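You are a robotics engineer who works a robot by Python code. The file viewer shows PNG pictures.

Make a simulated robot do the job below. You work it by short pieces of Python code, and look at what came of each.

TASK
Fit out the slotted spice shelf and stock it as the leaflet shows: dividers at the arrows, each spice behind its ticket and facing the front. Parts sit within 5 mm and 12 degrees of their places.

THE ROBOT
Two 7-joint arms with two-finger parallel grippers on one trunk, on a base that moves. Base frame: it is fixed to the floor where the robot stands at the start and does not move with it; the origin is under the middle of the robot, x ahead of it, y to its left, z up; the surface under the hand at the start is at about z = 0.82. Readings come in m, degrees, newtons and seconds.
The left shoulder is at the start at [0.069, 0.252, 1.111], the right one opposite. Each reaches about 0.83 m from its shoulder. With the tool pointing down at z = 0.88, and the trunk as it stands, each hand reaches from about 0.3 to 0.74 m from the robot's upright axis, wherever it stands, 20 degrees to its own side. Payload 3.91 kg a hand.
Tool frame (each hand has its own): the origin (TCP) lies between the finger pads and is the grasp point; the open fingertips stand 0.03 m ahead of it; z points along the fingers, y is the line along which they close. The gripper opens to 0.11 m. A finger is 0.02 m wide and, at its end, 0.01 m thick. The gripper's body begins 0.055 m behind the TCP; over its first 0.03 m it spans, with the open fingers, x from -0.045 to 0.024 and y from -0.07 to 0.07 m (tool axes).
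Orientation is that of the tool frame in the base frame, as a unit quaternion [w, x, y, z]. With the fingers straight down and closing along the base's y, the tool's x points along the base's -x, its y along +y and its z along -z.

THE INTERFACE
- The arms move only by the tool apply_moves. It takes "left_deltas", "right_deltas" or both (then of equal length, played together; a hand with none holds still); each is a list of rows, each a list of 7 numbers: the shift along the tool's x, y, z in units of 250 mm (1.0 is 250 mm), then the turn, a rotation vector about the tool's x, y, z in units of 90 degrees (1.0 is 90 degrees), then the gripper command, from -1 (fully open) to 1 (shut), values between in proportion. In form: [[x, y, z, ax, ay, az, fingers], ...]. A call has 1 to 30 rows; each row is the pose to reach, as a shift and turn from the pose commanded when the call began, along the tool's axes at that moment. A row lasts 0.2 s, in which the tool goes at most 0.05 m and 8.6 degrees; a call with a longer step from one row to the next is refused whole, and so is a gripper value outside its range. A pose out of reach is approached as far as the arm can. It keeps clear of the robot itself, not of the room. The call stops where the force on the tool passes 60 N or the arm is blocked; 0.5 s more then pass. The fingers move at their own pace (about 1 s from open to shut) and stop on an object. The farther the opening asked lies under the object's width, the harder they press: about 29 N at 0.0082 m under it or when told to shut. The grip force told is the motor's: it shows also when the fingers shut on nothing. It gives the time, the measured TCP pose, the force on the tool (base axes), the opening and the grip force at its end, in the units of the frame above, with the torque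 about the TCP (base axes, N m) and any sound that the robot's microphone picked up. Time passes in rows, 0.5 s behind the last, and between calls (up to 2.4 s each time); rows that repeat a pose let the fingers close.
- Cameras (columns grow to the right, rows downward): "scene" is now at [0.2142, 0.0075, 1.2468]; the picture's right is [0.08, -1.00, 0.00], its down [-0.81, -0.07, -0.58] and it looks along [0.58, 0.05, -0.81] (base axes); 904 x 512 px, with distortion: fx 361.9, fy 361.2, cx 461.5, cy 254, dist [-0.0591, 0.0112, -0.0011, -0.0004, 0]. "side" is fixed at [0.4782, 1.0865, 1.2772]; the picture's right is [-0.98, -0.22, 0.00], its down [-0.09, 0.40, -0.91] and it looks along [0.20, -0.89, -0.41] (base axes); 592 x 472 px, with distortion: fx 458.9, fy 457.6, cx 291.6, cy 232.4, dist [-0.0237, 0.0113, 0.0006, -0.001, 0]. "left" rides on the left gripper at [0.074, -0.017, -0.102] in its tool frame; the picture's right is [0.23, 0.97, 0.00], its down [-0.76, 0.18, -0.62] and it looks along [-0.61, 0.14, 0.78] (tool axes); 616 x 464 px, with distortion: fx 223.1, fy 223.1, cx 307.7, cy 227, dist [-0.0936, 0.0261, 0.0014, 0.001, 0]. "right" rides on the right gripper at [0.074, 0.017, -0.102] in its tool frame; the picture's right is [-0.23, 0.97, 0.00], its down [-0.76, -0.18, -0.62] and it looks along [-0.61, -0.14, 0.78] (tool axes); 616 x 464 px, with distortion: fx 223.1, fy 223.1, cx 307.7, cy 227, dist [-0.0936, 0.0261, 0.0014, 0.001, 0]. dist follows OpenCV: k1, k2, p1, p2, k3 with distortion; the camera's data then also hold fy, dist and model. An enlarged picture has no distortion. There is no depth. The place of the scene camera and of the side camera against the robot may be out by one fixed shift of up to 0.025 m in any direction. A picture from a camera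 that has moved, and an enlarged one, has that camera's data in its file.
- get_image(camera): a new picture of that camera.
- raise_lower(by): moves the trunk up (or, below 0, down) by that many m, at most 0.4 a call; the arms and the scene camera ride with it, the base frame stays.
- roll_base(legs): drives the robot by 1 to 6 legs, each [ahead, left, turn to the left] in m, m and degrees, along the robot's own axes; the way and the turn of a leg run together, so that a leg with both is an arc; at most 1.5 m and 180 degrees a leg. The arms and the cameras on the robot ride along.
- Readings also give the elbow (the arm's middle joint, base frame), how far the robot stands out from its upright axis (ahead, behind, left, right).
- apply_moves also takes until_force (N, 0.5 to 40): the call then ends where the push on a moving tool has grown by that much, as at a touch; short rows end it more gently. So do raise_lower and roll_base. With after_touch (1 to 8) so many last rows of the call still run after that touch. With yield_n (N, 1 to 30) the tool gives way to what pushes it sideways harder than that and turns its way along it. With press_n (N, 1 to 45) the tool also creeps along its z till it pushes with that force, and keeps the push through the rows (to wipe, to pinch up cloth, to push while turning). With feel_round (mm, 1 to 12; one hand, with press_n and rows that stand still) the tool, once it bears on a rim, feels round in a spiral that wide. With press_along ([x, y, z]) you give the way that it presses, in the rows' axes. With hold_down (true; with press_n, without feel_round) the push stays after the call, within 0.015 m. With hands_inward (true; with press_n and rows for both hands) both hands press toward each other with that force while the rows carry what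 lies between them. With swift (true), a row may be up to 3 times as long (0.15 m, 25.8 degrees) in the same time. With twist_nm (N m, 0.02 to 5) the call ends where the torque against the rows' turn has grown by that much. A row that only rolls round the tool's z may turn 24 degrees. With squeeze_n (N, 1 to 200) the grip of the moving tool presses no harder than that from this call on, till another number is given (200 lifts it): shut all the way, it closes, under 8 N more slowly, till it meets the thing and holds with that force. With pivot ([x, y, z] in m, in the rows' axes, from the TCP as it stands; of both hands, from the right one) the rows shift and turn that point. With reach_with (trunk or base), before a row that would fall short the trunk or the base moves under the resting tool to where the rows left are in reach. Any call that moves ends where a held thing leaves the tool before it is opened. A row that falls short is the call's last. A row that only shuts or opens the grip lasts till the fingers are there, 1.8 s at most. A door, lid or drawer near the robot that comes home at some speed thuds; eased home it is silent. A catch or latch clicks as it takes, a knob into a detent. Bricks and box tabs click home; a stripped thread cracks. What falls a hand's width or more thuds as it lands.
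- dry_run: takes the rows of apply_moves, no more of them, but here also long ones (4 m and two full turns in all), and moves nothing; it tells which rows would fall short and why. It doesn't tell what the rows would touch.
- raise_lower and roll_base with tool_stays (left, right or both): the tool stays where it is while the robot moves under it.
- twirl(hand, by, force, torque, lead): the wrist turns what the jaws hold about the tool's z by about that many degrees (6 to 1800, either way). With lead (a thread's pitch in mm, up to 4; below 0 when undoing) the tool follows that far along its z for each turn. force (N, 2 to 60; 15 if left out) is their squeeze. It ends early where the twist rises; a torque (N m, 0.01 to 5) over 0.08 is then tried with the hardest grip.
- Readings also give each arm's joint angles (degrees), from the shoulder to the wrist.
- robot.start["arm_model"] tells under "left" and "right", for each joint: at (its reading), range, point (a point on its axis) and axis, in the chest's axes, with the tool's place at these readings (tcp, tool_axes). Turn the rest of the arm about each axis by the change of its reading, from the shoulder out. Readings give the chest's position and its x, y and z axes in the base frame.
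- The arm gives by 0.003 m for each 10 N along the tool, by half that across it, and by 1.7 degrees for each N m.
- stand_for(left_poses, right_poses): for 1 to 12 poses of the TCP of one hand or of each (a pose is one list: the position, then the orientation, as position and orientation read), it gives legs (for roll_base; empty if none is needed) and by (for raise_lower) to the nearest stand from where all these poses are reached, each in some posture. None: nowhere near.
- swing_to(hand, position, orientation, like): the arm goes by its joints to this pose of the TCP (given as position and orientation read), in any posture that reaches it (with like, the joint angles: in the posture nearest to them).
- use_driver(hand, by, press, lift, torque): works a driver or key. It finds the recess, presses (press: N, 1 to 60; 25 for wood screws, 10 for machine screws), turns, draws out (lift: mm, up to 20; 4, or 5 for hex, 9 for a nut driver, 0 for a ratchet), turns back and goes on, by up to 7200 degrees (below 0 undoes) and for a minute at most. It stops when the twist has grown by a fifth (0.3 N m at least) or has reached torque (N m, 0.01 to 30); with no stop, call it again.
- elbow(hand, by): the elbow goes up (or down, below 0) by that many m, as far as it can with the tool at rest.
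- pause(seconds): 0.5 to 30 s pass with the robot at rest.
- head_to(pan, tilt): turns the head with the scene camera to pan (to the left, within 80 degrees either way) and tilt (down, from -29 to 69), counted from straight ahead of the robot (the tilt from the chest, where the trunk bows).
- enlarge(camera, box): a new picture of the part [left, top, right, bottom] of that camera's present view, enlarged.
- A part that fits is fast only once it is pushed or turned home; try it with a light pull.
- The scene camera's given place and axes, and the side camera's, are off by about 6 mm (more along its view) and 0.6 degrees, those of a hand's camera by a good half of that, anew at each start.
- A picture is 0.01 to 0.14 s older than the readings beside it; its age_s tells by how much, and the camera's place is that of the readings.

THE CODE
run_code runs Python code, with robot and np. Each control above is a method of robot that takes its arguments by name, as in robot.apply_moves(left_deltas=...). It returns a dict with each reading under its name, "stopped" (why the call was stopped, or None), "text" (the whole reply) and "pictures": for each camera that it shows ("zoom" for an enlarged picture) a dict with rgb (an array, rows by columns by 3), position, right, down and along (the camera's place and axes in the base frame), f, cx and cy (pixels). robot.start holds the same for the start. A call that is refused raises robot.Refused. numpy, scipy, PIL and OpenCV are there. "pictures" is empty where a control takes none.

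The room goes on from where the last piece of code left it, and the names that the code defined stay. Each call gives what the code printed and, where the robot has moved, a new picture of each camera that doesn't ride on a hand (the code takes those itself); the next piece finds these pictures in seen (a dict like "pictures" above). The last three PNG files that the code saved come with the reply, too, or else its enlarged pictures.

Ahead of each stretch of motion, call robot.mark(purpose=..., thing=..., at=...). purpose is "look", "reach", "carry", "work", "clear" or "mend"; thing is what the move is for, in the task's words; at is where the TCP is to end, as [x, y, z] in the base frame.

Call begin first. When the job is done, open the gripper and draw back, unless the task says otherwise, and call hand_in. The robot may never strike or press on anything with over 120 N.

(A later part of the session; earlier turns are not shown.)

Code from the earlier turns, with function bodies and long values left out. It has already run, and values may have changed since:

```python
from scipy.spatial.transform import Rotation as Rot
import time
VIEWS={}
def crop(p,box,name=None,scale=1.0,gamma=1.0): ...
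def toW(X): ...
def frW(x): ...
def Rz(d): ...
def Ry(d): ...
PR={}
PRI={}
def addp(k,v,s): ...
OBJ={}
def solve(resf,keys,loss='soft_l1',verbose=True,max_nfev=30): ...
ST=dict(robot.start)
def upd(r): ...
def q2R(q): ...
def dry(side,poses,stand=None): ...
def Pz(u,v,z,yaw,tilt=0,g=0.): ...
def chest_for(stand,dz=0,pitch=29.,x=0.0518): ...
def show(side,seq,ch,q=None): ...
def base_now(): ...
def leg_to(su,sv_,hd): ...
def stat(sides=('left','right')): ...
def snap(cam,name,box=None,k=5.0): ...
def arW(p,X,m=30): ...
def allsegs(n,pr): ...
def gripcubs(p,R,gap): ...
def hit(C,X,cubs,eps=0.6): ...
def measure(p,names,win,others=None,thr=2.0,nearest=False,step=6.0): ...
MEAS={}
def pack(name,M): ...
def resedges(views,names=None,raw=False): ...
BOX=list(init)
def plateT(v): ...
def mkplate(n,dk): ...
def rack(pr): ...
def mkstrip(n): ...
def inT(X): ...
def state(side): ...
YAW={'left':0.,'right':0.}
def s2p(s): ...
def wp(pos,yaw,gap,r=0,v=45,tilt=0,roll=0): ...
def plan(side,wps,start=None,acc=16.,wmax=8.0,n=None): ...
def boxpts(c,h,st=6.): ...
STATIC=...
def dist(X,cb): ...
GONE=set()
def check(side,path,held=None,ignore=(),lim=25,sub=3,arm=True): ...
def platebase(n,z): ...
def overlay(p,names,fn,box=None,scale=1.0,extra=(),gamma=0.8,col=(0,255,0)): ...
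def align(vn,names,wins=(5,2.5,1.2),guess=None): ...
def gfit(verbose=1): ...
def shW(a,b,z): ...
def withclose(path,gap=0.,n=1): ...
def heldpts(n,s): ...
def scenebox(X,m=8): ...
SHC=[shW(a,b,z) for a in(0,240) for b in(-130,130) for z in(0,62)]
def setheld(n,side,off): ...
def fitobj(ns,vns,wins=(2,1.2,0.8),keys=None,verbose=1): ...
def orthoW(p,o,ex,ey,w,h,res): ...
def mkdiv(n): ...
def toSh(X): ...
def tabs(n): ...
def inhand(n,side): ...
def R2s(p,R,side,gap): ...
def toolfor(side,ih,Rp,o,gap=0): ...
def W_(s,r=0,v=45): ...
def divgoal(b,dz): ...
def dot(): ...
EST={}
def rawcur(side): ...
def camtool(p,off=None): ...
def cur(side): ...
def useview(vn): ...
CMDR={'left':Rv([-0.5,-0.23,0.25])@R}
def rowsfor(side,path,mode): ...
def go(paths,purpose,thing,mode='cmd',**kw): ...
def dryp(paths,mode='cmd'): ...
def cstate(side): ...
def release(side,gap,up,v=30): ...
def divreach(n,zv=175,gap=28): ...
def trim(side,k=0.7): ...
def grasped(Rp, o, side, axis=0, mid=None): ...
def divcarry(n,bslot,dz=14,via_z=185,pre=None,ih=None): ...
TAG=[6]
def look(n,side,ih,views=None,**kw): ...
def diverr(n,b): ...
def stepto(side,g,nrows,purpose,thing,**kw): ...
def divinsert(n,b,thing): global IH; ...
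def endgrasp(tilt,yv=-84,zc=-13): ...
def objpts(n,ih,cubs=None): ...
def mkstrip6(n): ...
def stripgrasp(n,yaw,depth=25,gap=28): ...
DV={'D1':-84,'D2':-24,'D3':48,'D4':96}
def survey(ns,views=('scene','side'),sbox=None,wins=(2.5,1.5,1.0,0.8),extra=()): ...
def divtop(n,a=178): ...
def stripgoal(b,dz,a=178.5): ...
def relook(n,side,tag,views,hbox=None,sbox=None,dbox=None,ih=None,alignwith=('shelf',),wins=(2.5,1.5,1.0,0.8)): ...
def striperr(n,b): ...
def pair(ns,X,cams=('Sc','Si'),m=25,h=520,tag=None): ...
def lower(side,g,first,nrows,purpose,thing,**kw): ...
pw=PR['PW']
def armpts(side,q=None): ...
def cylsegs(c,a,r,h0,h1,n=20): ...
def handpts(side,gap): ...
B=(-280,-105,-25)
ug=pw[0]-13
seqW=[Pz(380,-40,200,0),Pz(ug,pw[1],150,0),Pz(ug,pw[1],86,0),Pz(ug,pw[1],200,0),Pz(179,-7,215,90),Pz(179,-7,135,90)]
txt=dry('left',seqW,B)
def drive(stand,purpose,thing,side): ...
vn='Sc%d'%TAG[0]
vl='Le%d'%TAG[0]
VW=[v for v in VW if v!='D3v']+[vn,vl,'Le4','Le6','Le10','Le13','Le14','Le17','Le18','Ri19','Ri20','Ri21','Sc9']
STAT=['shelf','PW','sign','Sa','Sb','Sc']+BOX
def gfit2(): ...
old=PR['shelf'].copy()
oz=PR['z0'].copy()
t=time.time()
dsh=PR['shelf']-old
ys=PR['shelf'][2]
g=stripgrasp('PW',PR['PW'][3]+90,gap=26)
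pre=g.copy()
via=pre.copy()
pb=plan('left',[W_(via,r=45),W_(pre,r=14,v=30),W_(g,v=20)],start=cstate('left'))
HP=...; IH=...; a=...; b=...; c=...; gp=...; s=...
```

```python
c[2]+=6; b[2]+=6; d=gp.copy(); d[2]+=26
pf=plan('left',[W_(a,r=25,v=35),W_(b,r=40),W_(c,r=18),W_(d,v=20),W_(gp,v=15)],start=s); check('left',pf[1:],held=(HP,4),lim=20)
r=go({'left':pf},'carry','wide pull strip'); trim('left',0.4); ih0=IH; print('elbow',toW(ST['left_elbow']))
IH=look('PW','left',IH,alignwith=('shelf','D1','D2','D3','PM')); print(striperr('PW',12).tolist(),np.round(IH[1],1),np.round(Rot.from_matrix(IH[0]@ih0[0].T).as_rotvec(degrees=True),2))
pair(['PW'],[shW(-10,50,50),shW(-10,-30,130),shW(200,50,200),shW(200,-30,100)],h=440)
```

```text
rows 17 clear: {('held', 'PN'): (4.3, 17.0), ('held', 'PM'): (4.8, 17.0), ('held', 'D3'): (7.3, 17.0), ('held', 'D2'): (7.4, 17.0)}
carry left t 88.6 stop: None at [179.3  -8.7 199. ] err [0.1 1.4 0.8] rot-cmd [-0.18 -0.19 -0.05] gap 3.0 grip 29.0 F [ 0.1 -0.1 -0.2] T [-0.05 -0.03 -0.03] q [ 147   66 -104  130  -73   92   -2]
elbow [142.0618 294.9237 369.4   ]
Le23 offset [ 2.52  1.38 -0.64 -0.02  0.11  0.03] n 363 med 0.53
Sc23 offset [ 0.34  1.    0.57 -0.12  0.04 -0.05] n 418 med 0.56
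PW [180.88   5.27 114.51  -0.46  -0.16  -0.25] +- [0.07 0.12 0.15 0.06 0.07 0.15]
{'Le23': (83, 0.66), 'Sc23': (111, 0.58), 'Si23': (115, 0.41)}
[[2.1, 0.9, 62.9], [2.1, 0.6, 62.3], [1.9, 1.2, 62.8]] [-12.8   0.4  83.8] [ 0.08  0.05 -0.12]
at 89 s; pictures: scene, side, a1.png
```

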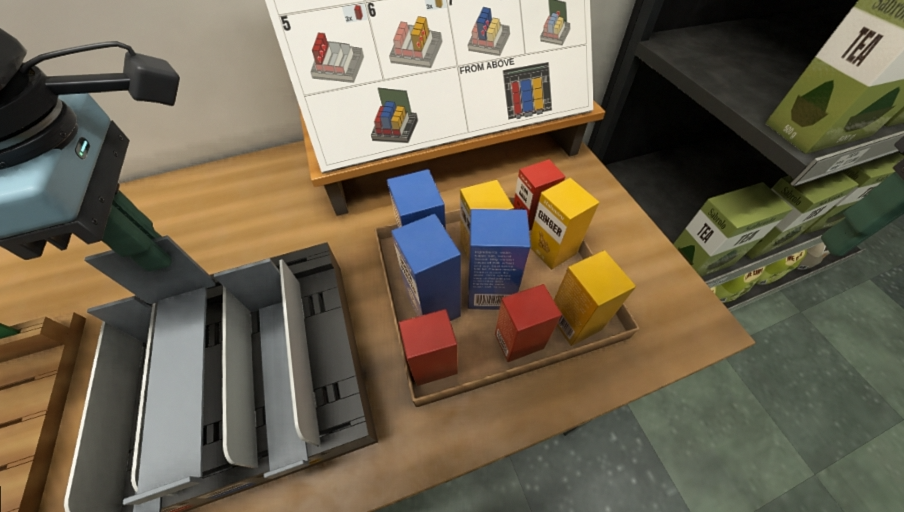

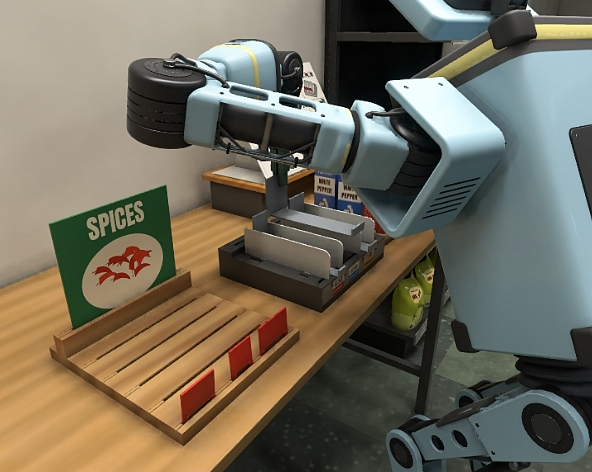

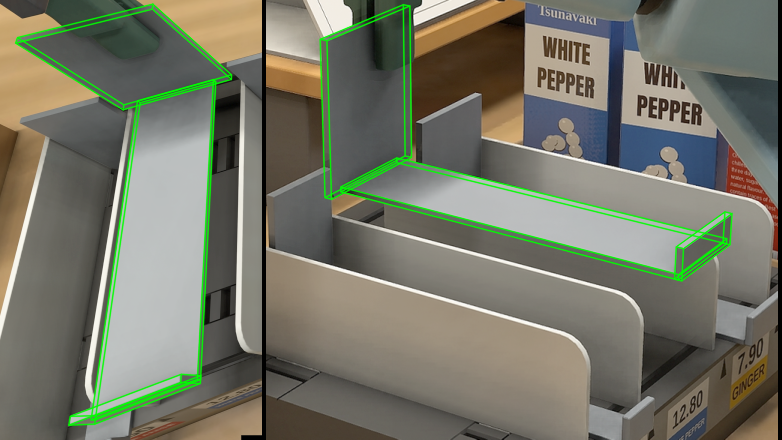

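```python
vs=['Le23','Sc23','Si23']
def jointfit(ns,vs,wins=(1.5,1.0,0.8),static=('shelf',)):
    for n in ns:
        PRI[n][0][:]=PR[n]; PRI[n][1][:]=([1,1,.5,1,3,.5] if n[0]=='D' else [3,3,2,2,2,2])[:len(PR[n])] if len(PR[n])==6 else [5,5,5]
    vk=['v_'+v for v in vs if VIEWS[v]['cam']!='side']
    for k in vk: PRI[k][1][:]=[1,1,1,.08,.08,.08]
    for w in wins:
        for v in vs: MEAS[v]={}; pack(v,measure(VIEWS[v],list(ns)+list(static),w,nearest=w<1.3))
        solve(resedges(vs),list(ns)+vk,loss='cauchy',verbose=0,max_nfev=6)
    print({v:(np.round(PR['v_'+v][:3],1).tolist(),round(float(np.median(np.abs(resedges([v],raw=True)(PR)))),2)) for v in vs})
jointfit(['D1','D2','D3','D4','PM','PN','PW'],vs); useview('Le23'); IH=inhand('PW','left')
for n in DV: print(n,'lean %.1f'%PR[n][4],np.round(divtop(n),1))
print(striperr('PW',12).tolist(),striperr('PM',-54).tolist(),striperr('PN',72).tolist())
p=VIEWS['Le23']; overlay(p,['PW','D2','D3'],'a1.png',box=arW(p,[shW(140,60,105),shW(205,60,105),shW(140,-35,105),shW(205,-35,105)],20),scale=1.2,gamma=0.7);
```

```text
{'Le23': ([2.0, 0.9, -0.5], 0.36), 'Sc23': ([0.5, -0.0, 0.2], 0.4), 'Si23': ([0.0, 0.0, 0.0], 0.25)}
D1 lean 0.0 [177.6 -84.4 104.6]
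D2 lean 0.4 [178.1 -24.3 104.5]
D3 lean -0.0 [178.9  47.7 104.7]
D4 lean 0.1 [177.6  96.4 104.6]
[[2.1, 0.6, 62.8], [2.1, 0.3, 62.3], [1.9, 0.9, 62.8]] [[-0.3, -0.6, 0.1], [-0.3, -0.6, 0.2], [-0.3, -0.7, 0.1]] [[0.0, -0.7, 0.0], [0.0, -0.7, 0.2], [0.1, -1.1, -0.0]]
at 89 s; pictures: a1.png
```

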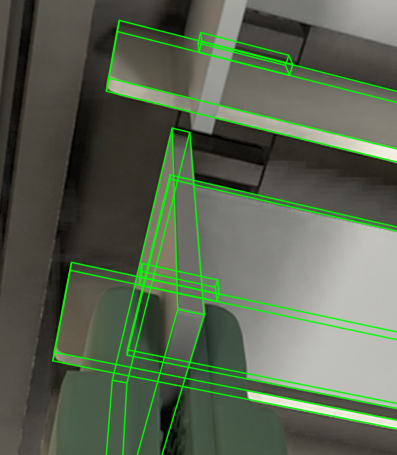

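```python
g=toolfor('left',IH,*stripgoal(11.9,-1.0,a=179))
lower('left',g,3,7,'carry','wide pull strip',until_force=5)
IH=look('PW','left',IH,alignwith=('shelf','D1','D2','D3','PM')); print(striperr('PW',12).tolist(),'elbow',toW(ST['left_elbow'])); dot()
```

```text
carry left t 91.5 stop: None at [179.1  -9.9 135.1] err [-0.2 -1.2  0.5] rot-cmd [-0.09  0.18  0.12] gap 3.0 grip 29.1 F [0.4 0.4 3.9] T [ 0.01 -0.04 -0.03] q [ 143   66 -111  133  -81   85   -1]
Le24 offset [ 1.05  0.61  0.28  0.01  0.03 -0.03] n 327 med 0.37
Sc24 offset [ 0.67 -0.    0.14 -0.01  0.05 -0.  ] n 420 med 0.37
PW [179.18   3.41  51.85  -0.38   0.31   0.42] +- [0.09 0.2  0.29 0.09 0.1  0.22]
{'Le24': (33, 0.41), 'Sc24': (61, 0.98), 'Si24': (49, 0.65)}
[[0.4, -1.0, 0.2], [0.4, -1.6, 1.2], [0.8, -1.6, 0.2]] elbow [149.7561 289.9099 350.6   ]
at 92 s; pictures: scene, side, dot.png
```

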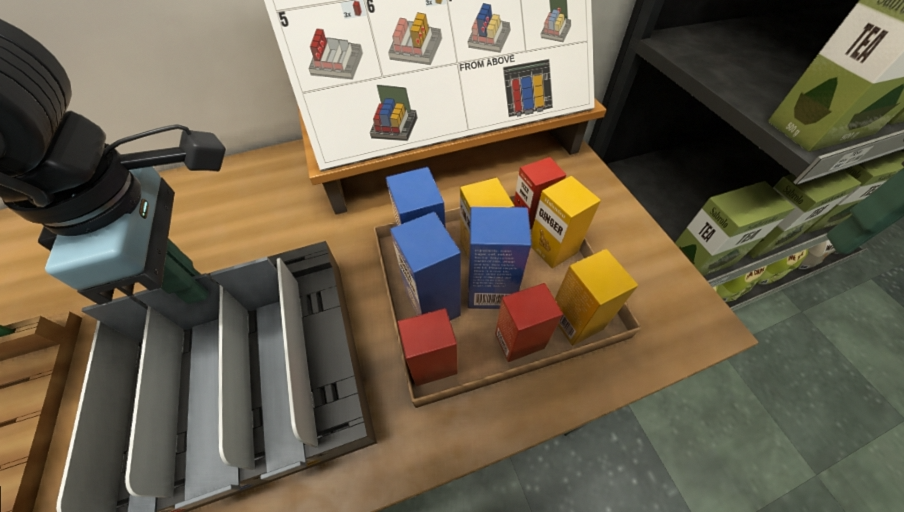

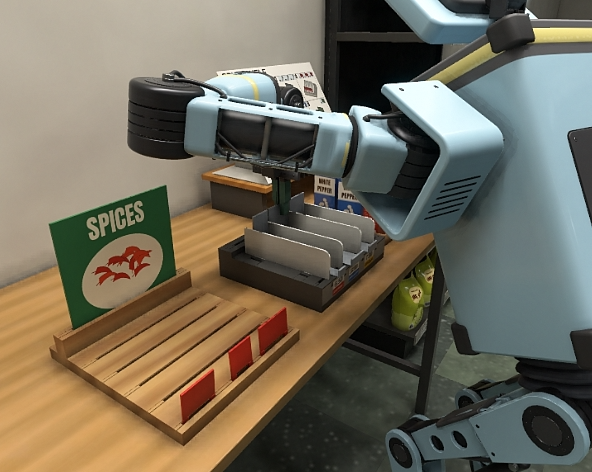

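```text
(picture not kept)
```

```python
GONE.discard('PW'); trim('left',0.3)
r=go({'left':release('left',24,58,v=35)},'clear','wide pull strip'); trim('left',0.3)
drive((-342,0,0),'reach','front stops','left')
TAG[0]+=1; vs=['Sc%d'%TAG[0],'Le%d'%TAG[0]]; snap('scene',vs[0],[60,140,620,400],5.5); snap('left',vs[1],[0,0,616,280],4)
align(vs[0],['shelf','rack','sign'],wins=(2,1.2)); align(vs[1],['Sb','Sc','rack','sign'],wins=(2,1.2))
p=VIEWS[vs[0]]; crop(p,arW(p,[[0,460,70],[0,215,70],[20,215,20],[-10,460,10]],20),'a1.png',gamma=0.7);
p=VIEWS[vs[1]]; overlay(p,['Sa','Sb','Sc'],'a2.png',scale=0.4);
```

```text
clear left t 93.5 stop: None at [177.7  -9.6 192.4] err [-1.8 -0.2 -1.2] rot-cmd [-0.14  0.06  0.04] gap 23.8 grip 0.1 F [-0.3  0.7  1. ] T [ 0.    0.04 -0.02] q [ 148   65 -105  131  -73   91   -2]
t 95.3 stopped None base [-346.1   -1.4   -0.2]
left [ 34.4 277.4 192.3] yaw 114.24 zaxis [-0.22  0.01] gap 23.8 grip 0.2 F [ 0.7 -0.8 -0.1] T [ 0.02 -0.01  0.  ] q [ 148   65 -105  131  -73   91   -2]
right [  68.7 -343.3  229.4] yaw -0.62 zaxis [-0.06  0.03] gap 69.9 grip 0.0 F [ 0.4 -0.  -0.3] T [-0.02 -0.03  0.03] q [ 132   70  -81  119  104 -106   52]
Sc25 offset [-0.46  0.49 -0.32 -0.01 -0.07 -0.08] n 259 med 0.57
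Le25 offset [-0.09  0.63 -0.75  0.01  0.03 -0.1 ] n 94 med 0.41
at 95 s; pictures: scene, side, a1.png, a2.png
```

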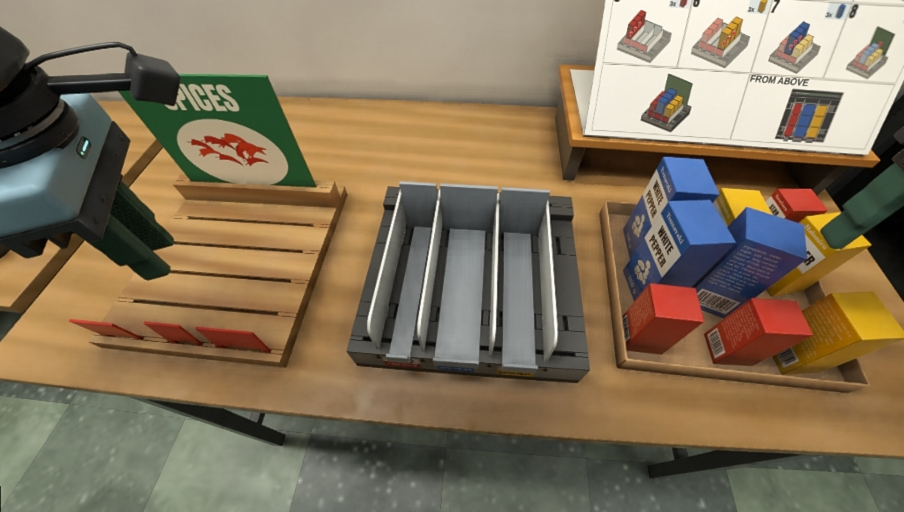

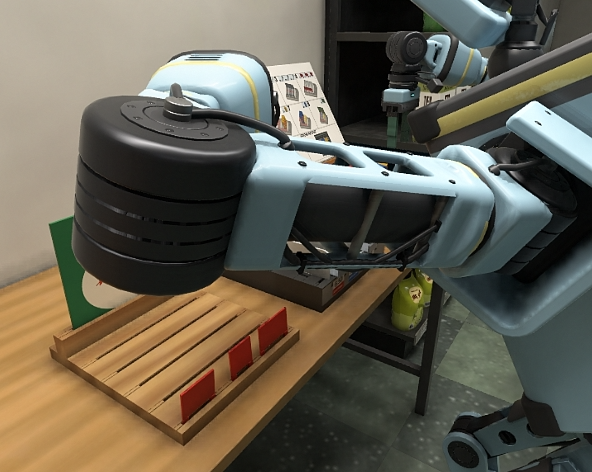

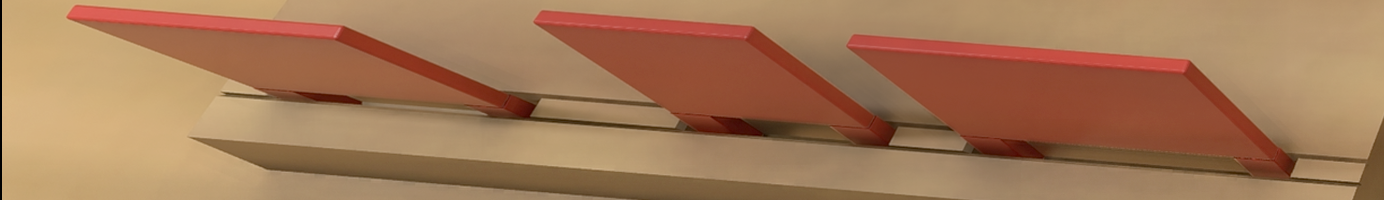

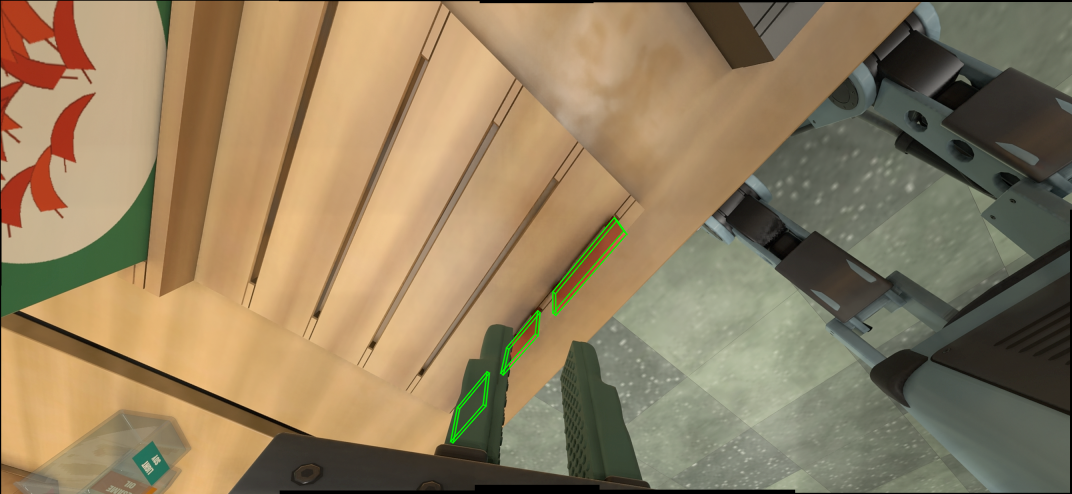

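```python
addp('dL',[40.5,15,9],[1,3,2])  # body height, leg length, leg width
def mkstop(n):
    def f(pr):
        L,t,_=pr['d'+n]; h,ll,lw=pr['dL']; R,o=plateT(pr[n])
        return [(R,o+R@[0,0,-h/2],np.array([t,L,h])/2)]+[(R,o+R@[0,s*(L-lw)/2,-h-ll/2],np.array([t,lw,ll])/2) for s in(-1,1)]
    OBJ[n]=f
for n,L in (('Sa',55),('Sb',43),('Sc',67)):
    mkstop(n); PR['d'+n][:2]=[L,2.9]
    for v in MEAS: MEAS[v].pop(n,None)
EST['left']=(ST['t'],)+camtool(VIEWS[vs[1]],PR['v_'+vs[1]]*0.7); trim('left',0.3)
def stopgrasp(n,gap=24): b=platebase(n,16); return np.array([b[0],b[1],PR[n][2]+10,90+ys,0,0,gap])
def stopgoal(b,dz,a=16.05): return Rz(PR['shelf'][2]),shW(a,b,50+PR['dL'][0]+PR['dL'][1]+dz)
def stopcarry(n,b):
    s=cstate('left'); ih=grasped(*plateT(PR[n]),'left'); gp=toolfor('left',ih,*stopgoal(b,60)); gp[3]+=360*np.round((90-gp[3])/360)
    a=s.copy();a[2]+=20; b_=s.copy(); b_[2]=gp[2]+16; b_[1]-=25; c=gp.copy(); c[2]+=16
    pf=plan('left',[W_(a,r=8,v=16),W_(b_,r=55),W_(c,r=14),W_(gp,v=15)],start=s); check('left',pf[2:],held=(objpts(n,ih),3),lim=25); return pf,ih
g=stopgrasp('Sc'); pb=plan('left',[W_(g+[0,0,45,0,0,0,0],r=20),W_(g,v=22)],start=cstate('left')); check('left',pb,lim=25)
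if dryp({'left':pb}):
    r=go({'left':withclose(pb)},'reach','wide front stop'); trim('left',0.3); GONE.add('Sc')
    pf,IH=stopcarry('Sc',12)
    if dryp({'left':pf}):
        r=go({'left':pf},'carry','wide front stop'); trim('left',0.3)
        IH=look('Sc','left',IH,alignwith=('shelf','D1','D2','D3','PM','PW'))
        fitobj(['Sc'],[c+str(TAG[0]) for c in('Le','Sc','Si')],wins=(4,2,1.0,0.8),keys=['Sc','dL']); IH=inhand('Sc','left'); print(np.round(IH[1],1))
        pair(['Sc'],[shW(0,55,60),shW(0,-30,60),shW(30,55,190),shW(30,-30,190)],cams=('Sc','Si','Le'),h=400)
```

```text
rows 7 clear: {('finger', 'Sc'): (8.1, 6.3)}
  dry: every row is in reach
reach left t 98.0 stop: None at [  4.8 260.3  77.4] err [-0.5  0.9 -0.1] rot-cmd [0.04 0.09 0.02] gap 2.0 grip 28.9 F [-0.1 -0.1  0.8] T [0.01 0.02 0.01] q [ 134   65 -112  139  -92   80  -17]
  rows 9 clear: {('held', 'D3'): (5.2, 9.0), ('held', 'D2'): (5.7, 9.0), ('held', 'D4'): (21.1, 4.7)}
  dry: every row is in reach
carry left t 100.6 stop: None at [ 17.2   6.9 177.6] err [ 0.8 -0.1  0.5] rot-cmd [ 0.08  0.06 -0.04] gap 2.0 grip 29.0 F [ 0.5 -0.4 -0.4] T [ 0.   -0.01 -0.01] q [142  15 -99 116 -70  78   7]
Le26 offset [ 1.13 -0.87  0.48  0.03  0.05 -0.06] n 319 med 0.58
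Sc26 offset [ 0.66 -0.22  0.21  0.07  0.1  -0.06] n 191 med 0.66
Sc [ 17.98   5.28 167.28  -0.43   0.36   0.46] +- [0.2  0.48 0.27 0.24 0.3  0.52]
{'Le26': (34, 0.51), 'Si26': (47, 0.67)}
Sc [ 17.97   5.22 167.36  -0.38   0.34   0.57] +- [0.22 0.48 0.46 0.25 0.31 0.53]
dL [40.36 15.97  8.25] +- [0.52 0.61 0.69]
{'Le26': (33, 0.55), 'Si26': (47, 0.39)}
[ 1.3  0.3 10.9]
at 101 s; pictures: scene, side, a1.png
```

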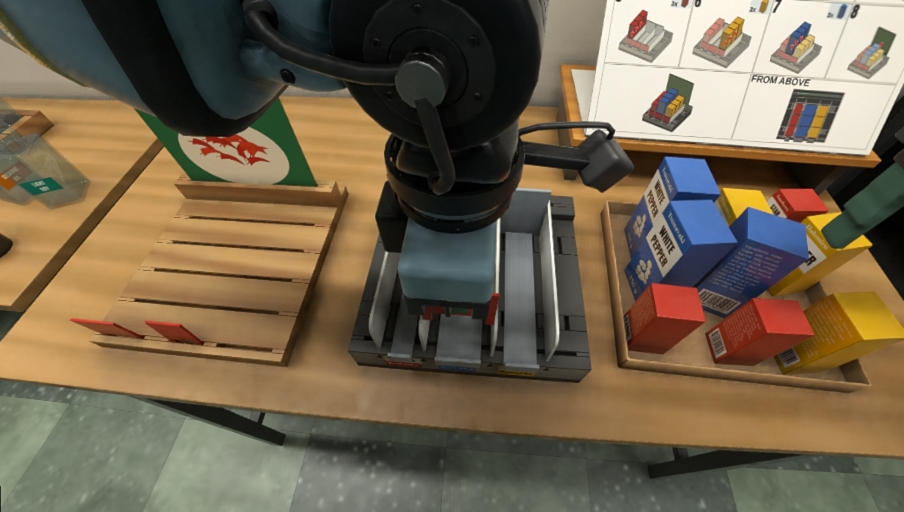

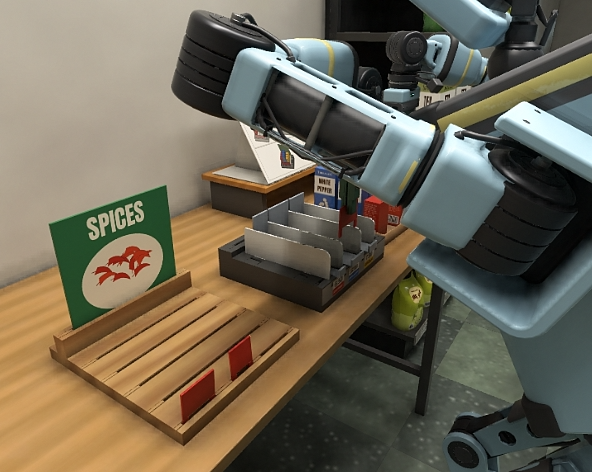

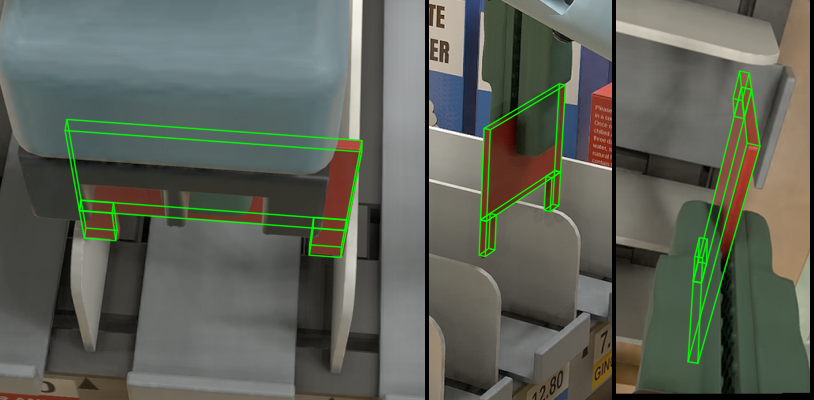

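```python
def gripcubs(p,R,gap):
    L=[([0,s*(gap/2+8),-12],[13,9,44]) for s in (-1,1)]+[([0,0,-81],[26,58,27]),([-35,0,-85],[13,22,24]),([0,0,-170],[46,46,62]),([70,0,-118],[26,35,16])]
    return [(R,p+R@np.array(c,float),np.array(h,float)) for c,h in L]
PR['dL'][:]=[40,16,8]
vs=[c+str(TAG[0]) for c in('Le','Sc','Si')]
jointfit(['D1','D2','D3','D4','PM','PN','PW','Sc'],vs); useview(vs[0]); IH=inhand('Sc','left')
def legs(n,b):
    R,o=plateT(PR[n]); L=PR['d'+n][0]; h=PR['dL'][0]+PR['dL'][1]
    return toSh([o+R@[0,L/2,-h],o+R@[0,-L/2,-h],o])-[[16.05,b+L/2,50],[16.05,b-L/2,50],[16.05,b,50+h]]
for n in DV: print(n,'lean %.1f'%PR[n][4],np.round(divtop(n,16),1))
print('legs',np.round(legs('Sc',12),1).tolist(),striperr('PW',12).tolist(),np.round(IH[1],1),{v:len(MEAS[v].get('Sc',[[]])[0]) for v in vs}); dot()
```

```text
{'Le26': ([0.9, -0.8, 0.1], 0.39), 'Sc26': ([-0.2, 0.2, -0.1], 0.42), 'Si26': ([0.0, 0.0, 0.0], 0.29)}
D1 lean -0.0 [ 16.  -83.6 104.7]
D2 lean 0.2 [ 16.2 -24.6 104.7]
D3 lean 0.4 [ 16.8  47.8 104.8]
D4 lean 0.0 [ 15.7  96.6 105. ]
legs [[1.4, -0.4, 59.7], [1.4, -0.4, 59.2], [1.6, -0.9, 59.4]] [[0.2, -0.8, 0.1], [0.2, -1.3, 0.1], [0.2, -0.9, 0.1]] [ 1.4  0.1 10.7] {'Le26': 34, 'Sc26': 8, 'Si26': 43}
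at 101 s; pictures: dot.png
```

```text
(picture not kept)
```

```python
FIX=['D1','D2','D3','D4','PM','PN','PW']
def look2(n,side,ih,static,views=None,ns=(),wins=(2.0,1.2,0.8),hbox=None,sbox=None):
    TAG[0]+=1; setheld(n,side,ih); vs=[]
    for cam in views or (side,'scene','side'):
        vn=cam[0].upper()+cam[1]+str(TAG[0])
        if cam=='scene': snap(cam,vn,sbox or scenebox(SHC+[shW(180,0,200),shW(0,0,200)]),5.5)
        elif cam=='side': snap(cam,vn,[215,130,390,300],5.5)
        else: snap(cam,vn,hbox or [0,0,616,260],3.2)
        if cam!='side': align(vn,list(static),wins=(2,1.2))
        vs.append(vn)
    jointfit([n]+list(ns),vs,wins=wins,static=[s for s in static if s not in ns])
    if VIEWS[vs[0]]['cam']==side: useview(vs[0])
    return inhand(n,side)
def stopinsert(n,b,bc,thing):
    global IH
    lower('left',toolfor('left',IH,*stopgoal(bc,2.4)),3,6,'carry',thing,until_force=4)
    IH=look2(n,'left',IH,['shelf']+FIX); e=legs(n,b); print('legs',np.round(e,1).tolist())
    if e[:2,2].max()<4.5 and np.abs(e[:2,0]).max()<1.6:
        g=toolfor('left',IH,*stopgoal(bc,-13)); s=state('left'); g[3:6]=s[3:6]; g[0]=s[0]-0.8*e[:2,0].mean(); g[1]=s[1]
        lower('left',g,1.0,4,'work',thing,until_force=8); IH=look2(n,'left',IH,['shelf']+FIX); print('legs',np.round(legs(n,b),1).tolist())
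stopinsert('Sc',12,11.7,'wide front stop')
pair(['Sc'],[shW(-10,55,50),shW(-10,-30,50),shW(30,55,130),shW(30,-30,130)],cams=('Sc','Si'),h=360)
```

```text
carry left t 103.3 stop: None at [ 16.8   7.7 120.1] err [ 0.4  0.6 -0.6] rot-cmd [-0.    0.19 -0.02] gap 2.0 grip 28.7 F [-0.7  0.6 -0.2] T [-0.03  0.03  0.01] q [ 138   14 -104  118  -78   73   10]
Le27 offset [-0.69 -0.39  1.35 -0.03  0.06 -0.02] n 266 med 0.53
Sc27 offset [-0.21  0.26 -0.15 -0.03 -0.01 -0.02] n 382 med 0.46
{'Le27': ([-0.7, -0.5, 1.3], 0.52), 'Sc27': ([-0.2, 0.1, -0.1], 0.47), 'Si27': ([0.0, 0.0, 0.0], 0.28)}
legs [[-0.1, -0.5, 3.2], [-0.4, -0.5, 4.1], [-0.2, 0.2, 3.6]]
work left t 105.1 stop: stopped in row 5 (left hand): the force on the tool changed by as much as was asked; the commanded pose now lies on the row's line, as far along as the tool got at [ 15.5   7.7 108.4] err [-0.9  0.2  3.7] rot-cmd [-0.11  0.22 -0.05] gap 2.0 grip 28.7 F [ 0.  -0.1  1.8] T [-0.02 -0.01  0.  ] q [ 136   14 -105  119  -80   72   10]
Le28 offset [ 0.92 -1.   -0.47  0.04  0.04  0.02] n 224 med 0.58
Sc28 offset [-0.43 -0.4  -0.08  0.08 -0.05 -0.  ] n 360 med 0.52
{'Le28': ([0.8, -0.9, -0.5], 0.6), 'Sc28': ([-0.2, -0.1, -0.0], 0.46), 'Si28': ([0.0, 0.0, 0.0], 0.28)}
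legs [[-0.3, -1.3, -11.0], [-0.6, -1.3, -9.5], [-0.4, 0.0, -10.3]]
at 105 s; pictures: scene, side, a1.png
```

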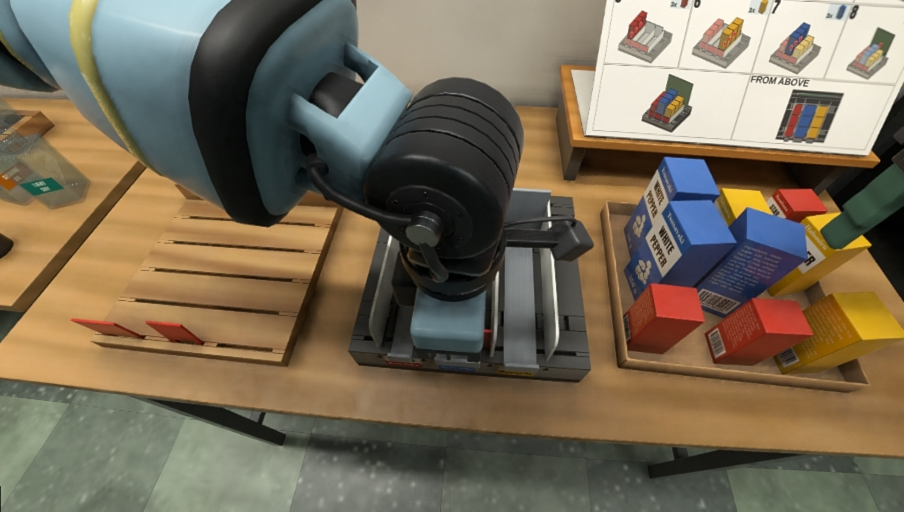

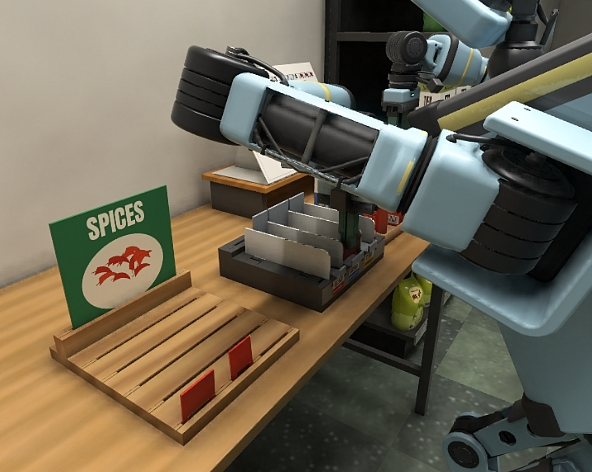

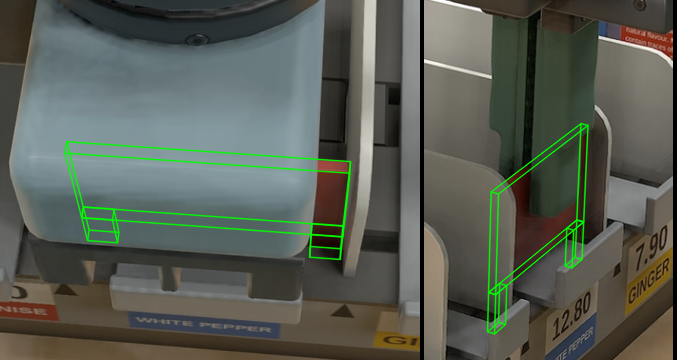

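```python
GONE.discard('Sc'); FIX2=[]
def nextstop(prev,n,b,thing):
    global IH
    trim('left',0.3); r=go({'left':release('left',20,45,v=35)},'clear',prev); trim('left',0.3)
    s=cstate('left'); g=stopgrasp(n); a=s.copy(); a[2]=165; a[1]+=30; a[6]=24
    pb=plan('left',[W_(a,r=15),W_(g+[0,-10,80,0,0,0,0],r=45),W_(g+[0,0,35,0,0,0,0],r=12),W_(g,v=22)],start=s); check('left',pb,lim=25)
    if not dryp({'left':pb}): return
    r=go({'left':withclose(pb)},'reach',thing); trim('left',0.3); GONE.add(n)
    if not 0.001<ST['left_finger_gap']<0.004: return
    pf,IH=stopcarry(n,b)
    if not dryp({'left':pf}): return
    r=go({'left':pf},'carry',thing); trim('left',0.3)
    IH=look2(n,'left',IH,['shelf']+FIX,ns=list(DV))
    print({k:np.round(divtop(k,16)[1],1) for k in DV},'legs',np.round(legs(n,b),1).tolist(),np.round(IH[1],1))
nextstop('wide front stop','Sb',72,'narrow front stop')
pair(['Sb'],[shW(0,105,60),shW(0,40,60),shW(30,105,180),shW(30,40,180)],cams=('Sc','Si'),h=360)
```

```text
clear left t 107.0 stop: None at [ 16.1   6.2 153.1] err [ 0. -1. -0.] rot-cmd [ 0.01  0.07 -0.03] gap 20.1 grip 0.1 F [-0.2  0.1 -0.6] T [-0.02  0.01  0.01] q [ 140   15 -101  118  -74   76    8]
  rows 12 clear: {('finger', 'Sb'): (7.8, 11.0), ('finger', 'D3'): (23.7, 1.3)}
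  dry: every row is in reach
reach left t 110.2 stop: None at [  4.8 335.8  76.5] err [-1.1  1.3 -1. ] rot-cmd [-0.25 -0.15 -0.03] gap 1.8 grip 29.2 F [ 0.2 -0.1 -0.3] T [-0.   -0.04 -0.02] q [ 134   80 -113  137  -94   82  -34]
  rows 9 clear: {('held', 'D4'): (5.3, 9.0), ('held', 'D3'): (5.4, 9.0), ('held', 'Sc'): (15.8, 9.0)}
  dry: every row is in reach
carry left t 112.9 stop: None at [ 16.8  67.1 176.6] err [-0.1  0.  -0.1] rot-cmd [-0.29 -0.05 -0.02] gap 1.8 grip 28.6 F [0.3 0.  0.1] T [-0.05  0.02 -0.01] q [ 145   26 -102  124  -71   77    4]
Le29 offset [ 0.25 -0.15  0.47  0.05  0.03  0.  ] n 331 med 0.56
Sc29 offset [ 0.01 -0.01  0.05  0.02  0.01 -0.02] n 641 med 0.56
{'Le29': ([0.2, -0.1, 0.5], 0.45), 'Sc29': ([-0.1, -0.1, 0.0], 0.48), 'Si29': ([0.0, 0.0, 0.0], 0.29)}
{'D1': np.float64(-83.7), 'D2': np.float64(-24.7), 'D3': np.float64(47.6), 'D4': np.float64(96.5)} legs [[-0.3, 0.3, 59.9], [-0.3, 0.3, 59.9], [-0.3, 0.2, 59.9]] [1.  0.1 9.6]
at 113 s; pictures: scene, side, a1.png
```

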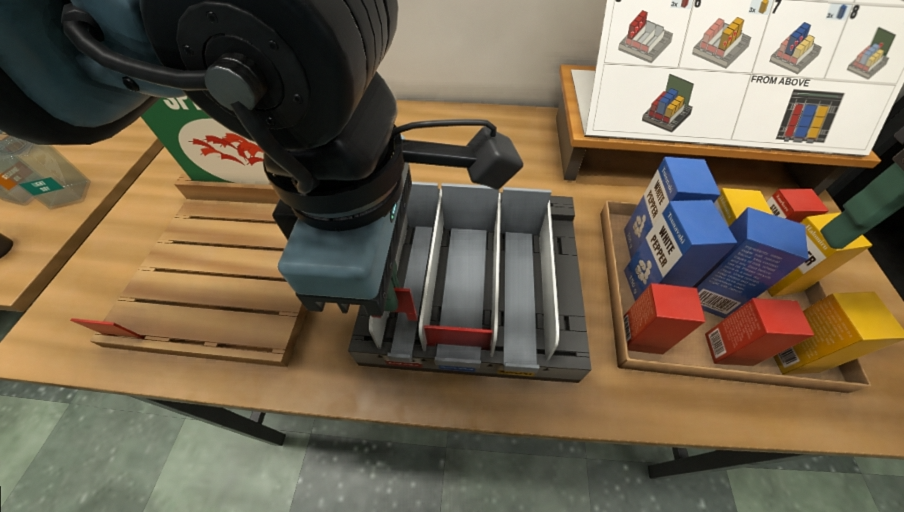

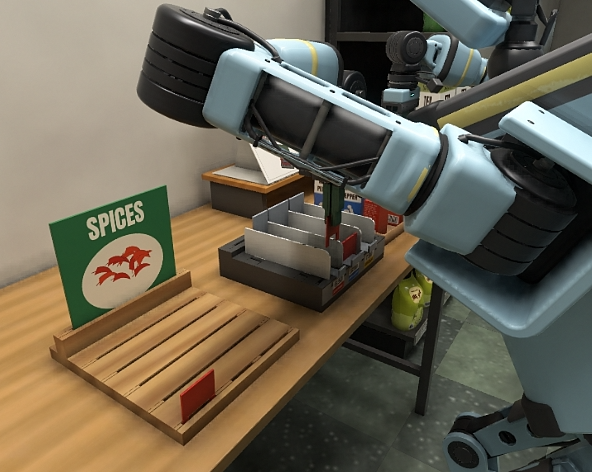

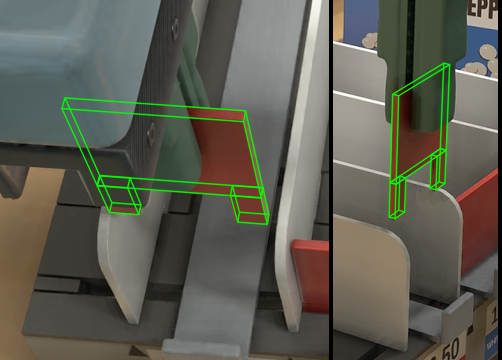

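```python
def stopinsert1(n,b,bc,thing):
    global IH
    lower('left',toolfor('left',IH,*stopgoal(bc,-12.5,a=16.2)),3,8,'work',thing,until_force=7)
    IH=look2(n,'left',IH,['shelf']+FIX); e=legs(n,b); print('legs',np.round(e,1).tolist()); return e[:2,2].mean()<-8.8
if stopinsert1('Sb',72,72,'narrow front stop'):
    GONE.discard('Sb'); nextstop('narrow front stop','Sa',-54,'medium front stop')
    pair(['Sa'],[shW(0,-20,60),shW(0,-90,60),shW(30,-20,180),shW(30,-90,180)],cams=('Sc','Si'),h=360)
else: dot()
```

```text
work left t 116.7 stop: stopped in row 9 (left hand): the force on the tool changed by as much as was asked; the commanded pose now lies on the row's line, as far along as the tool got at [ 16.6  65.8 106. ] err [-0.6 -1.3  1.3] rot-cmd [-0.   -0.12 -0.03] gap 1.8 grip 29.0 F [-0.2 -0.5 -0.2] T [ 0.   -0.01  0.  ] q [ 138   24 -108  126  -81   72    7]
Le30 offset [1.8  0.71 0.2  0.05 0.1  0.03] n 226 med 0.79
Sc30 offset [ 0.03 -0.28  0.23  0.05  0.02 -0.  ] n 521 med 0.46
{'Le30': ([1.6, 0.8, 0.1], 0.79), 'Sc30': ([-0.1, -0.2, 0.2], 0.47), 'Si30': ([0.0, 0.0, 0.0], 0.28)}
legs [[-1.0, 1.8, -9.0], [-1.2, 1.8, -10.1], [0.6, 0.3, -9.6]]
clear left t 118.1 stop: None at [ 18.9  67.1 151. ] err [ 1.3  0.4 -0.3] rot-cmd [-0.14 -0.08  0.02] gap 19.7 grip 0.0 F [-0.2 -0.8  0.2] T [-0.    0.01  0.  ] q [ 142   26 -104  125  -74   76    5]
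  rows 12 clear: {('finger', 'Sa'): (8.1, 11.0), ('finger', 'D4'): (19.4, 1.0)}
  dry: every row is in reach
reach left t 121.3 stop: None at [  6.  418.9  78.4] err [ 0.2 -0.5  0.8] rot-cmd [-0.03 -0.24 -0.11] gap 1.9 grip 29.0 F [ 2.7  0.7 -0.2] T [ 0.02 -0.12  0.03] q [ 135   92 -111  130  -94   87  -52]
  rows 14 clear: {('held', 'D2'): (5.2, 14.0), ('held', 'D1'): (5.4, 14.0), ('held', 'Sc'): (14.4, 14.0), ('held', 'D4'): (21.1, 8.3), ('held', 'D3'): (21.1, 9.7)}
  dry: every row is in reach
carry left t 124.9 stop: None at [ 14.7 -59.4 177.4] err [-1.   1.  -1.1] rot-cmd [ 0.11 -0.05  0.04] gap 1.7 grip 28.4 F [-1.1  0.9  0.2] T [-0.    0.01  0.03] q [140   4 -96 106 -71  80   9]
Le31 offset [ 0.61 -1.47 -0.94  0.02  0.1  -0.03] n 368 med 0.42
Sc31 offset [-0.1  -0.27  0.21  0.05  0.01  0.  ] n 478 med 0.43
{'Le31': ([0.4, -1.4, -0.9], 0.36), 'Sc31': ([0.1, 0.1, 0.4], 0.53), 'Si31': ([0.0, 0.0, 0.0], 0.31)}
{'D1': np.float64(-83.4), 'D2': np.float64(-24.5), 'D3': np.float64(47.8), 'D4': np.float64(96.5)} legs [[-0.6, 0.0, 58.7], [-0.9, 0.0, 58.4], [-0.7, -0.2, 58.6]] [-0.1  0.  10.5]
at 125 s; pictures: scene, side, a1.png
```

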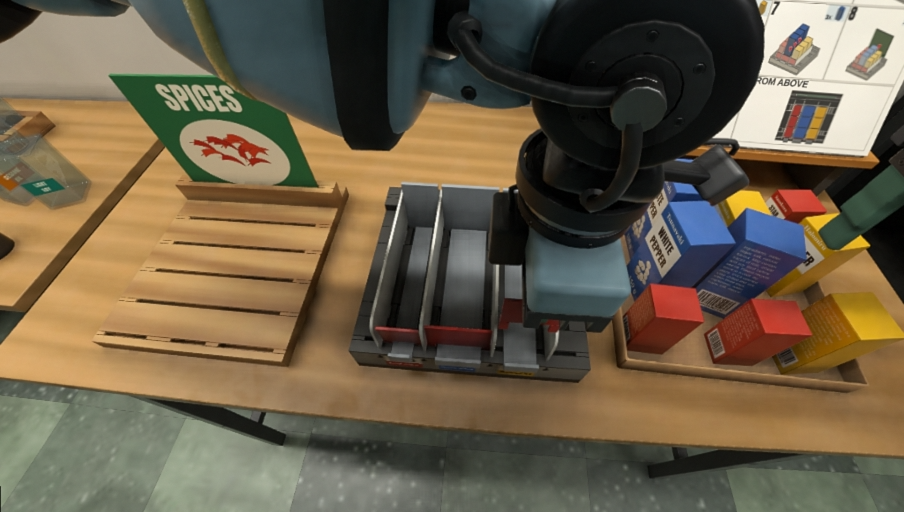

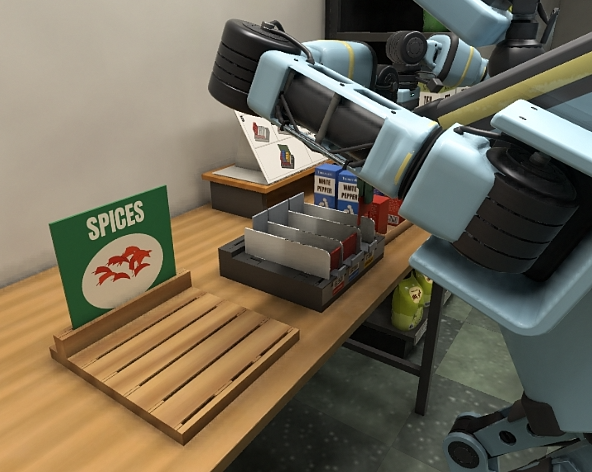

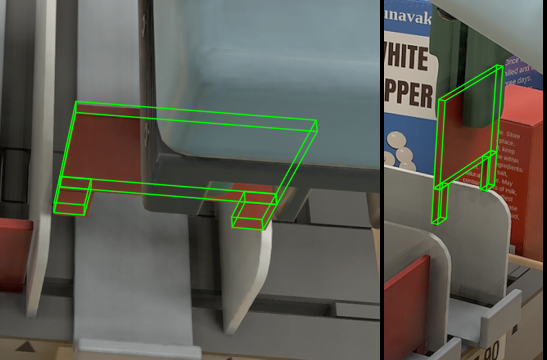

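```python
if stopinsert1('Sa',-54,-54,'medium front stop'):
    GONE.discard('Sa'); trim('left',0.3)
    s=cstate('left'); a=s.copy(); a[6]=20; b=a.copy(); b[2]+=75; c=np.array([232,332,290,90+ys,0,0,28.])
    pa=np.vstack([a,plan('left',[W_(b,r=28,v=35),W_(c+[-70,-60,0,0,0,0,0],r=60),W_(c)],start=a)]); check('left',pa[1:],lim=40)
    if dryp({'left':pa}): r=go({'left':pa},'clear','medium front stop'); trim('left',0.4)
dot()
```

```text
work left t 128.1 stop: None at [ 14.9 -60.  109.5] err [-1.   0.   3.8] rot-cmd [0.37 0.03 0.12] gap 1.7 grip 29.4 F [-0.1  0.4  4.5] T [ 0.04  0.01 -0.03] q [ 134    3 -103  108  -79   74   12]
Le32 offset [ 1.8   0.35 -1.19 -0.08  0.06 -0.04] n 219 med 0.44
Sc32 offset [-0.15 -0.16  0.02  0.02 -0.01  0.03] n 371 med 0.61
{'Le32': ([1.7, 0.2, -1.3], 0.5), 'Sc32': ([-0.1, -0.2, 0.0], 0.61), 'Si32': ([0.0, 0.0, 0.0], 0.31)}
legs [[-0.1, -1.4, -10.8], [-0.1, -1.4, -9.9], [0.5, -0.4, -10.4]]
  rows 15 clear: {('finger', 'Sa'): (8.4, 1.0), ('finger', 'D2'): (16.6, 1.0), ('finger', 'D1'): (17.3, 1.0), ('finger', 'PM'): (22.2, 1.0), ('finger', 'Sc'): (22.6, 1.0), ('finger', 'sign'): (35.4, 14.3), ('finger', 'shelf'): (38.0, 1.0), ('finger', 'PW'): (38.3, 1.0)}
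  dry: every row is in reach
clear left t 132.4 stop: None at [230.8 332.2 287.8] err [-1.2  0.2 -2.2] rot-cmd [-0.15 -0.02  0.1 ] gap 28.0 grip 0.0 F [ 0.6  0.1 -0.3] T [ 0.01  0.02 -0.01] q [143  44 -97  75 -76 104 -59]
at 132 s; pictures: scene, side, dot.png
```

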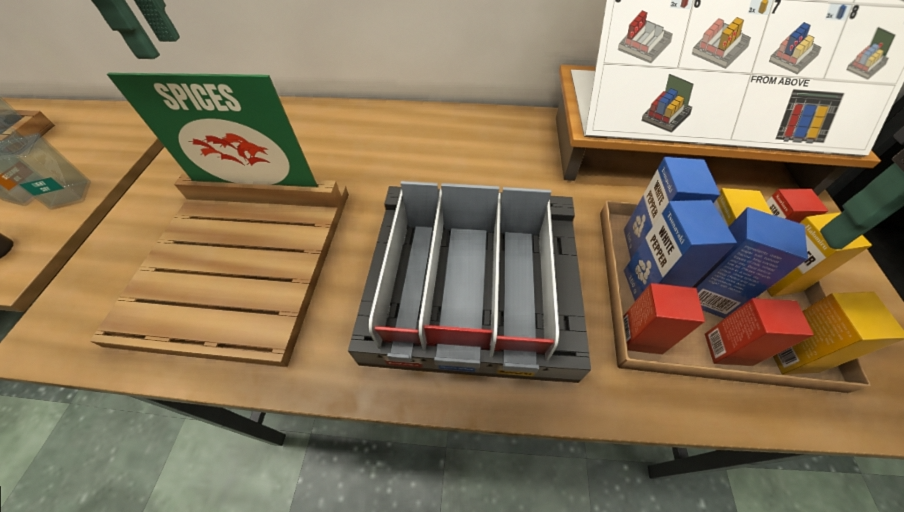

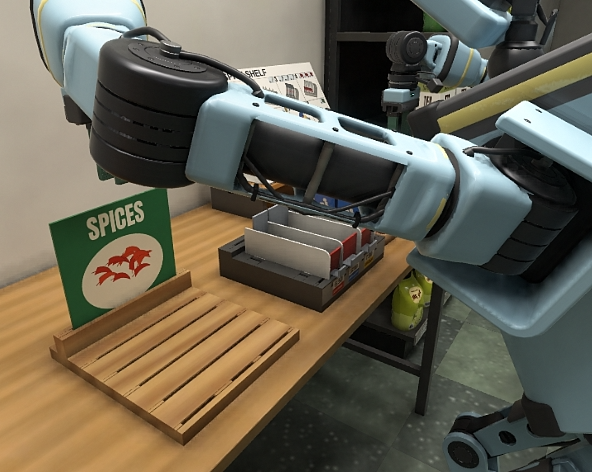

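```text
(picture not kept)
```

```python
FIX=['D1','D2','D3','D4','PM','PN','PW','Sa','Sb','Sc']
TAG[0]+=1; vs=['Sc%d'%TAG[0],'Si%d'%TAG[0],'Ri%d'%TAG[0]]
snap('scene',vs[0],[330,140,904,400],5.5); snap('side',vs[1],[215,190,390,315],5.5); snap('right',vs[2],[0,0,616,260],3.2)
for n in BOX:
    u,v,y=PR[n]; addp(n,[u,v,PR['z0'][0]+PR['trayz'][0]+PR['d'+n[0]][2],y,0,0],[3,3,.5,2,.1,.1])
def mkbox6(n):
    def f(pr):
        w,d,h=pr['d'+n[0]]; R,o=plateT(pr[n]); return [(R,o+R@[0,0,-h/2],np.array([d,w,h])/2)]
    OBJ[n]=f
for n in BOX: mkbox6(n)
align(vs[0],['shelf']+BOX,wins=(2,1.2)); align(vs[2],BOX,wins=(2,1.2)); useview(vs[2])
for n,b in (('Sa',-54),('Sb',72),('Sc',12)):
    PR[n][:3]=shW(16,b,96); PR[n][3:]=[ys,0,0]
jointfit(FIX,vs[:2],wins=(2.5,1.5,1.0,0.8))
for n,b in DV.items(): print(n,np.round(diverr(n,b),1).tolist(),'lean %.1f'%PR[n][4])
for n,b in (('PN',72),('PW',12),('PM',-54)): print(n,striperr(n,b).tolist())
for n,b in (('Sb',72),('Sc',12),('Sa',-54)): print(n,np.round(legs(n,b),1).tolist())
p=VIEWS[vs[0]]; crop(p,arW(p,[shW(-10,130,0),shW(-10,-130,0),shW(240,130,100),shW(240,-130,100)],10),'a1.png',gamma=0.7,scale=0.7);
```

```text
Sc33 offset [-0.3  -0.14 -0.03  0.02 -0.02  0.01] n 714 med 0.43
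Ri33 offset [-0.44  1.95  0.17 -0.14 -0.03  0.  ] n 267 med 1.03
{'Sc33': ([-0.0, -0.2, 0.0], 0.49), 'Si33': ([0.0, 0.0, 0.0], 0.35)}
D1 [[-0.5, 0.7, -9.5], [-0.5, 0.1, -10.0]] lean -0.3
D2 [[-0.4, -0.2, -9.6], [-0.4, -0.1, -9.8]] lean -0.3
D3 [[0.9, -0.7, -9.6], [0.9, -0.6, -9.7]] lean 0.3
D4 [[-0.7, 0.3, -9.7], [-0.7, 0.2, -9.9]] lean 0.2
PN [[0.1, -0.8, -0.1], [0.1, -0.5, 0.2], [0.2, -1.2, -0.1]]
PW [[0.2, -0.9, 0.0], [0.2, -1.3, 0.0], [0.2, -1.1, 0.0]]
PM [[-0.7, -0.9, 0.1], [-0.7, -0.5, 0.9], [-0.4, -0.6, 0.1]]
Sb [[-0.8, 1.1, -10.1], [-0.5, 1.1, -10.7], [-3.0, 0.3, -10.5]]
Sc [[-2.1, -0.2, -10.8], [-2.0, -0.2, -10.9], [-0.2, -0.3, -10.9]]
Sa [[-1.7, -1.0, -11.3], [-1.3, -1.0, -10.8], [-0.3, -0.5, -11.1]]
at 132 s; pictures: a1.png
```

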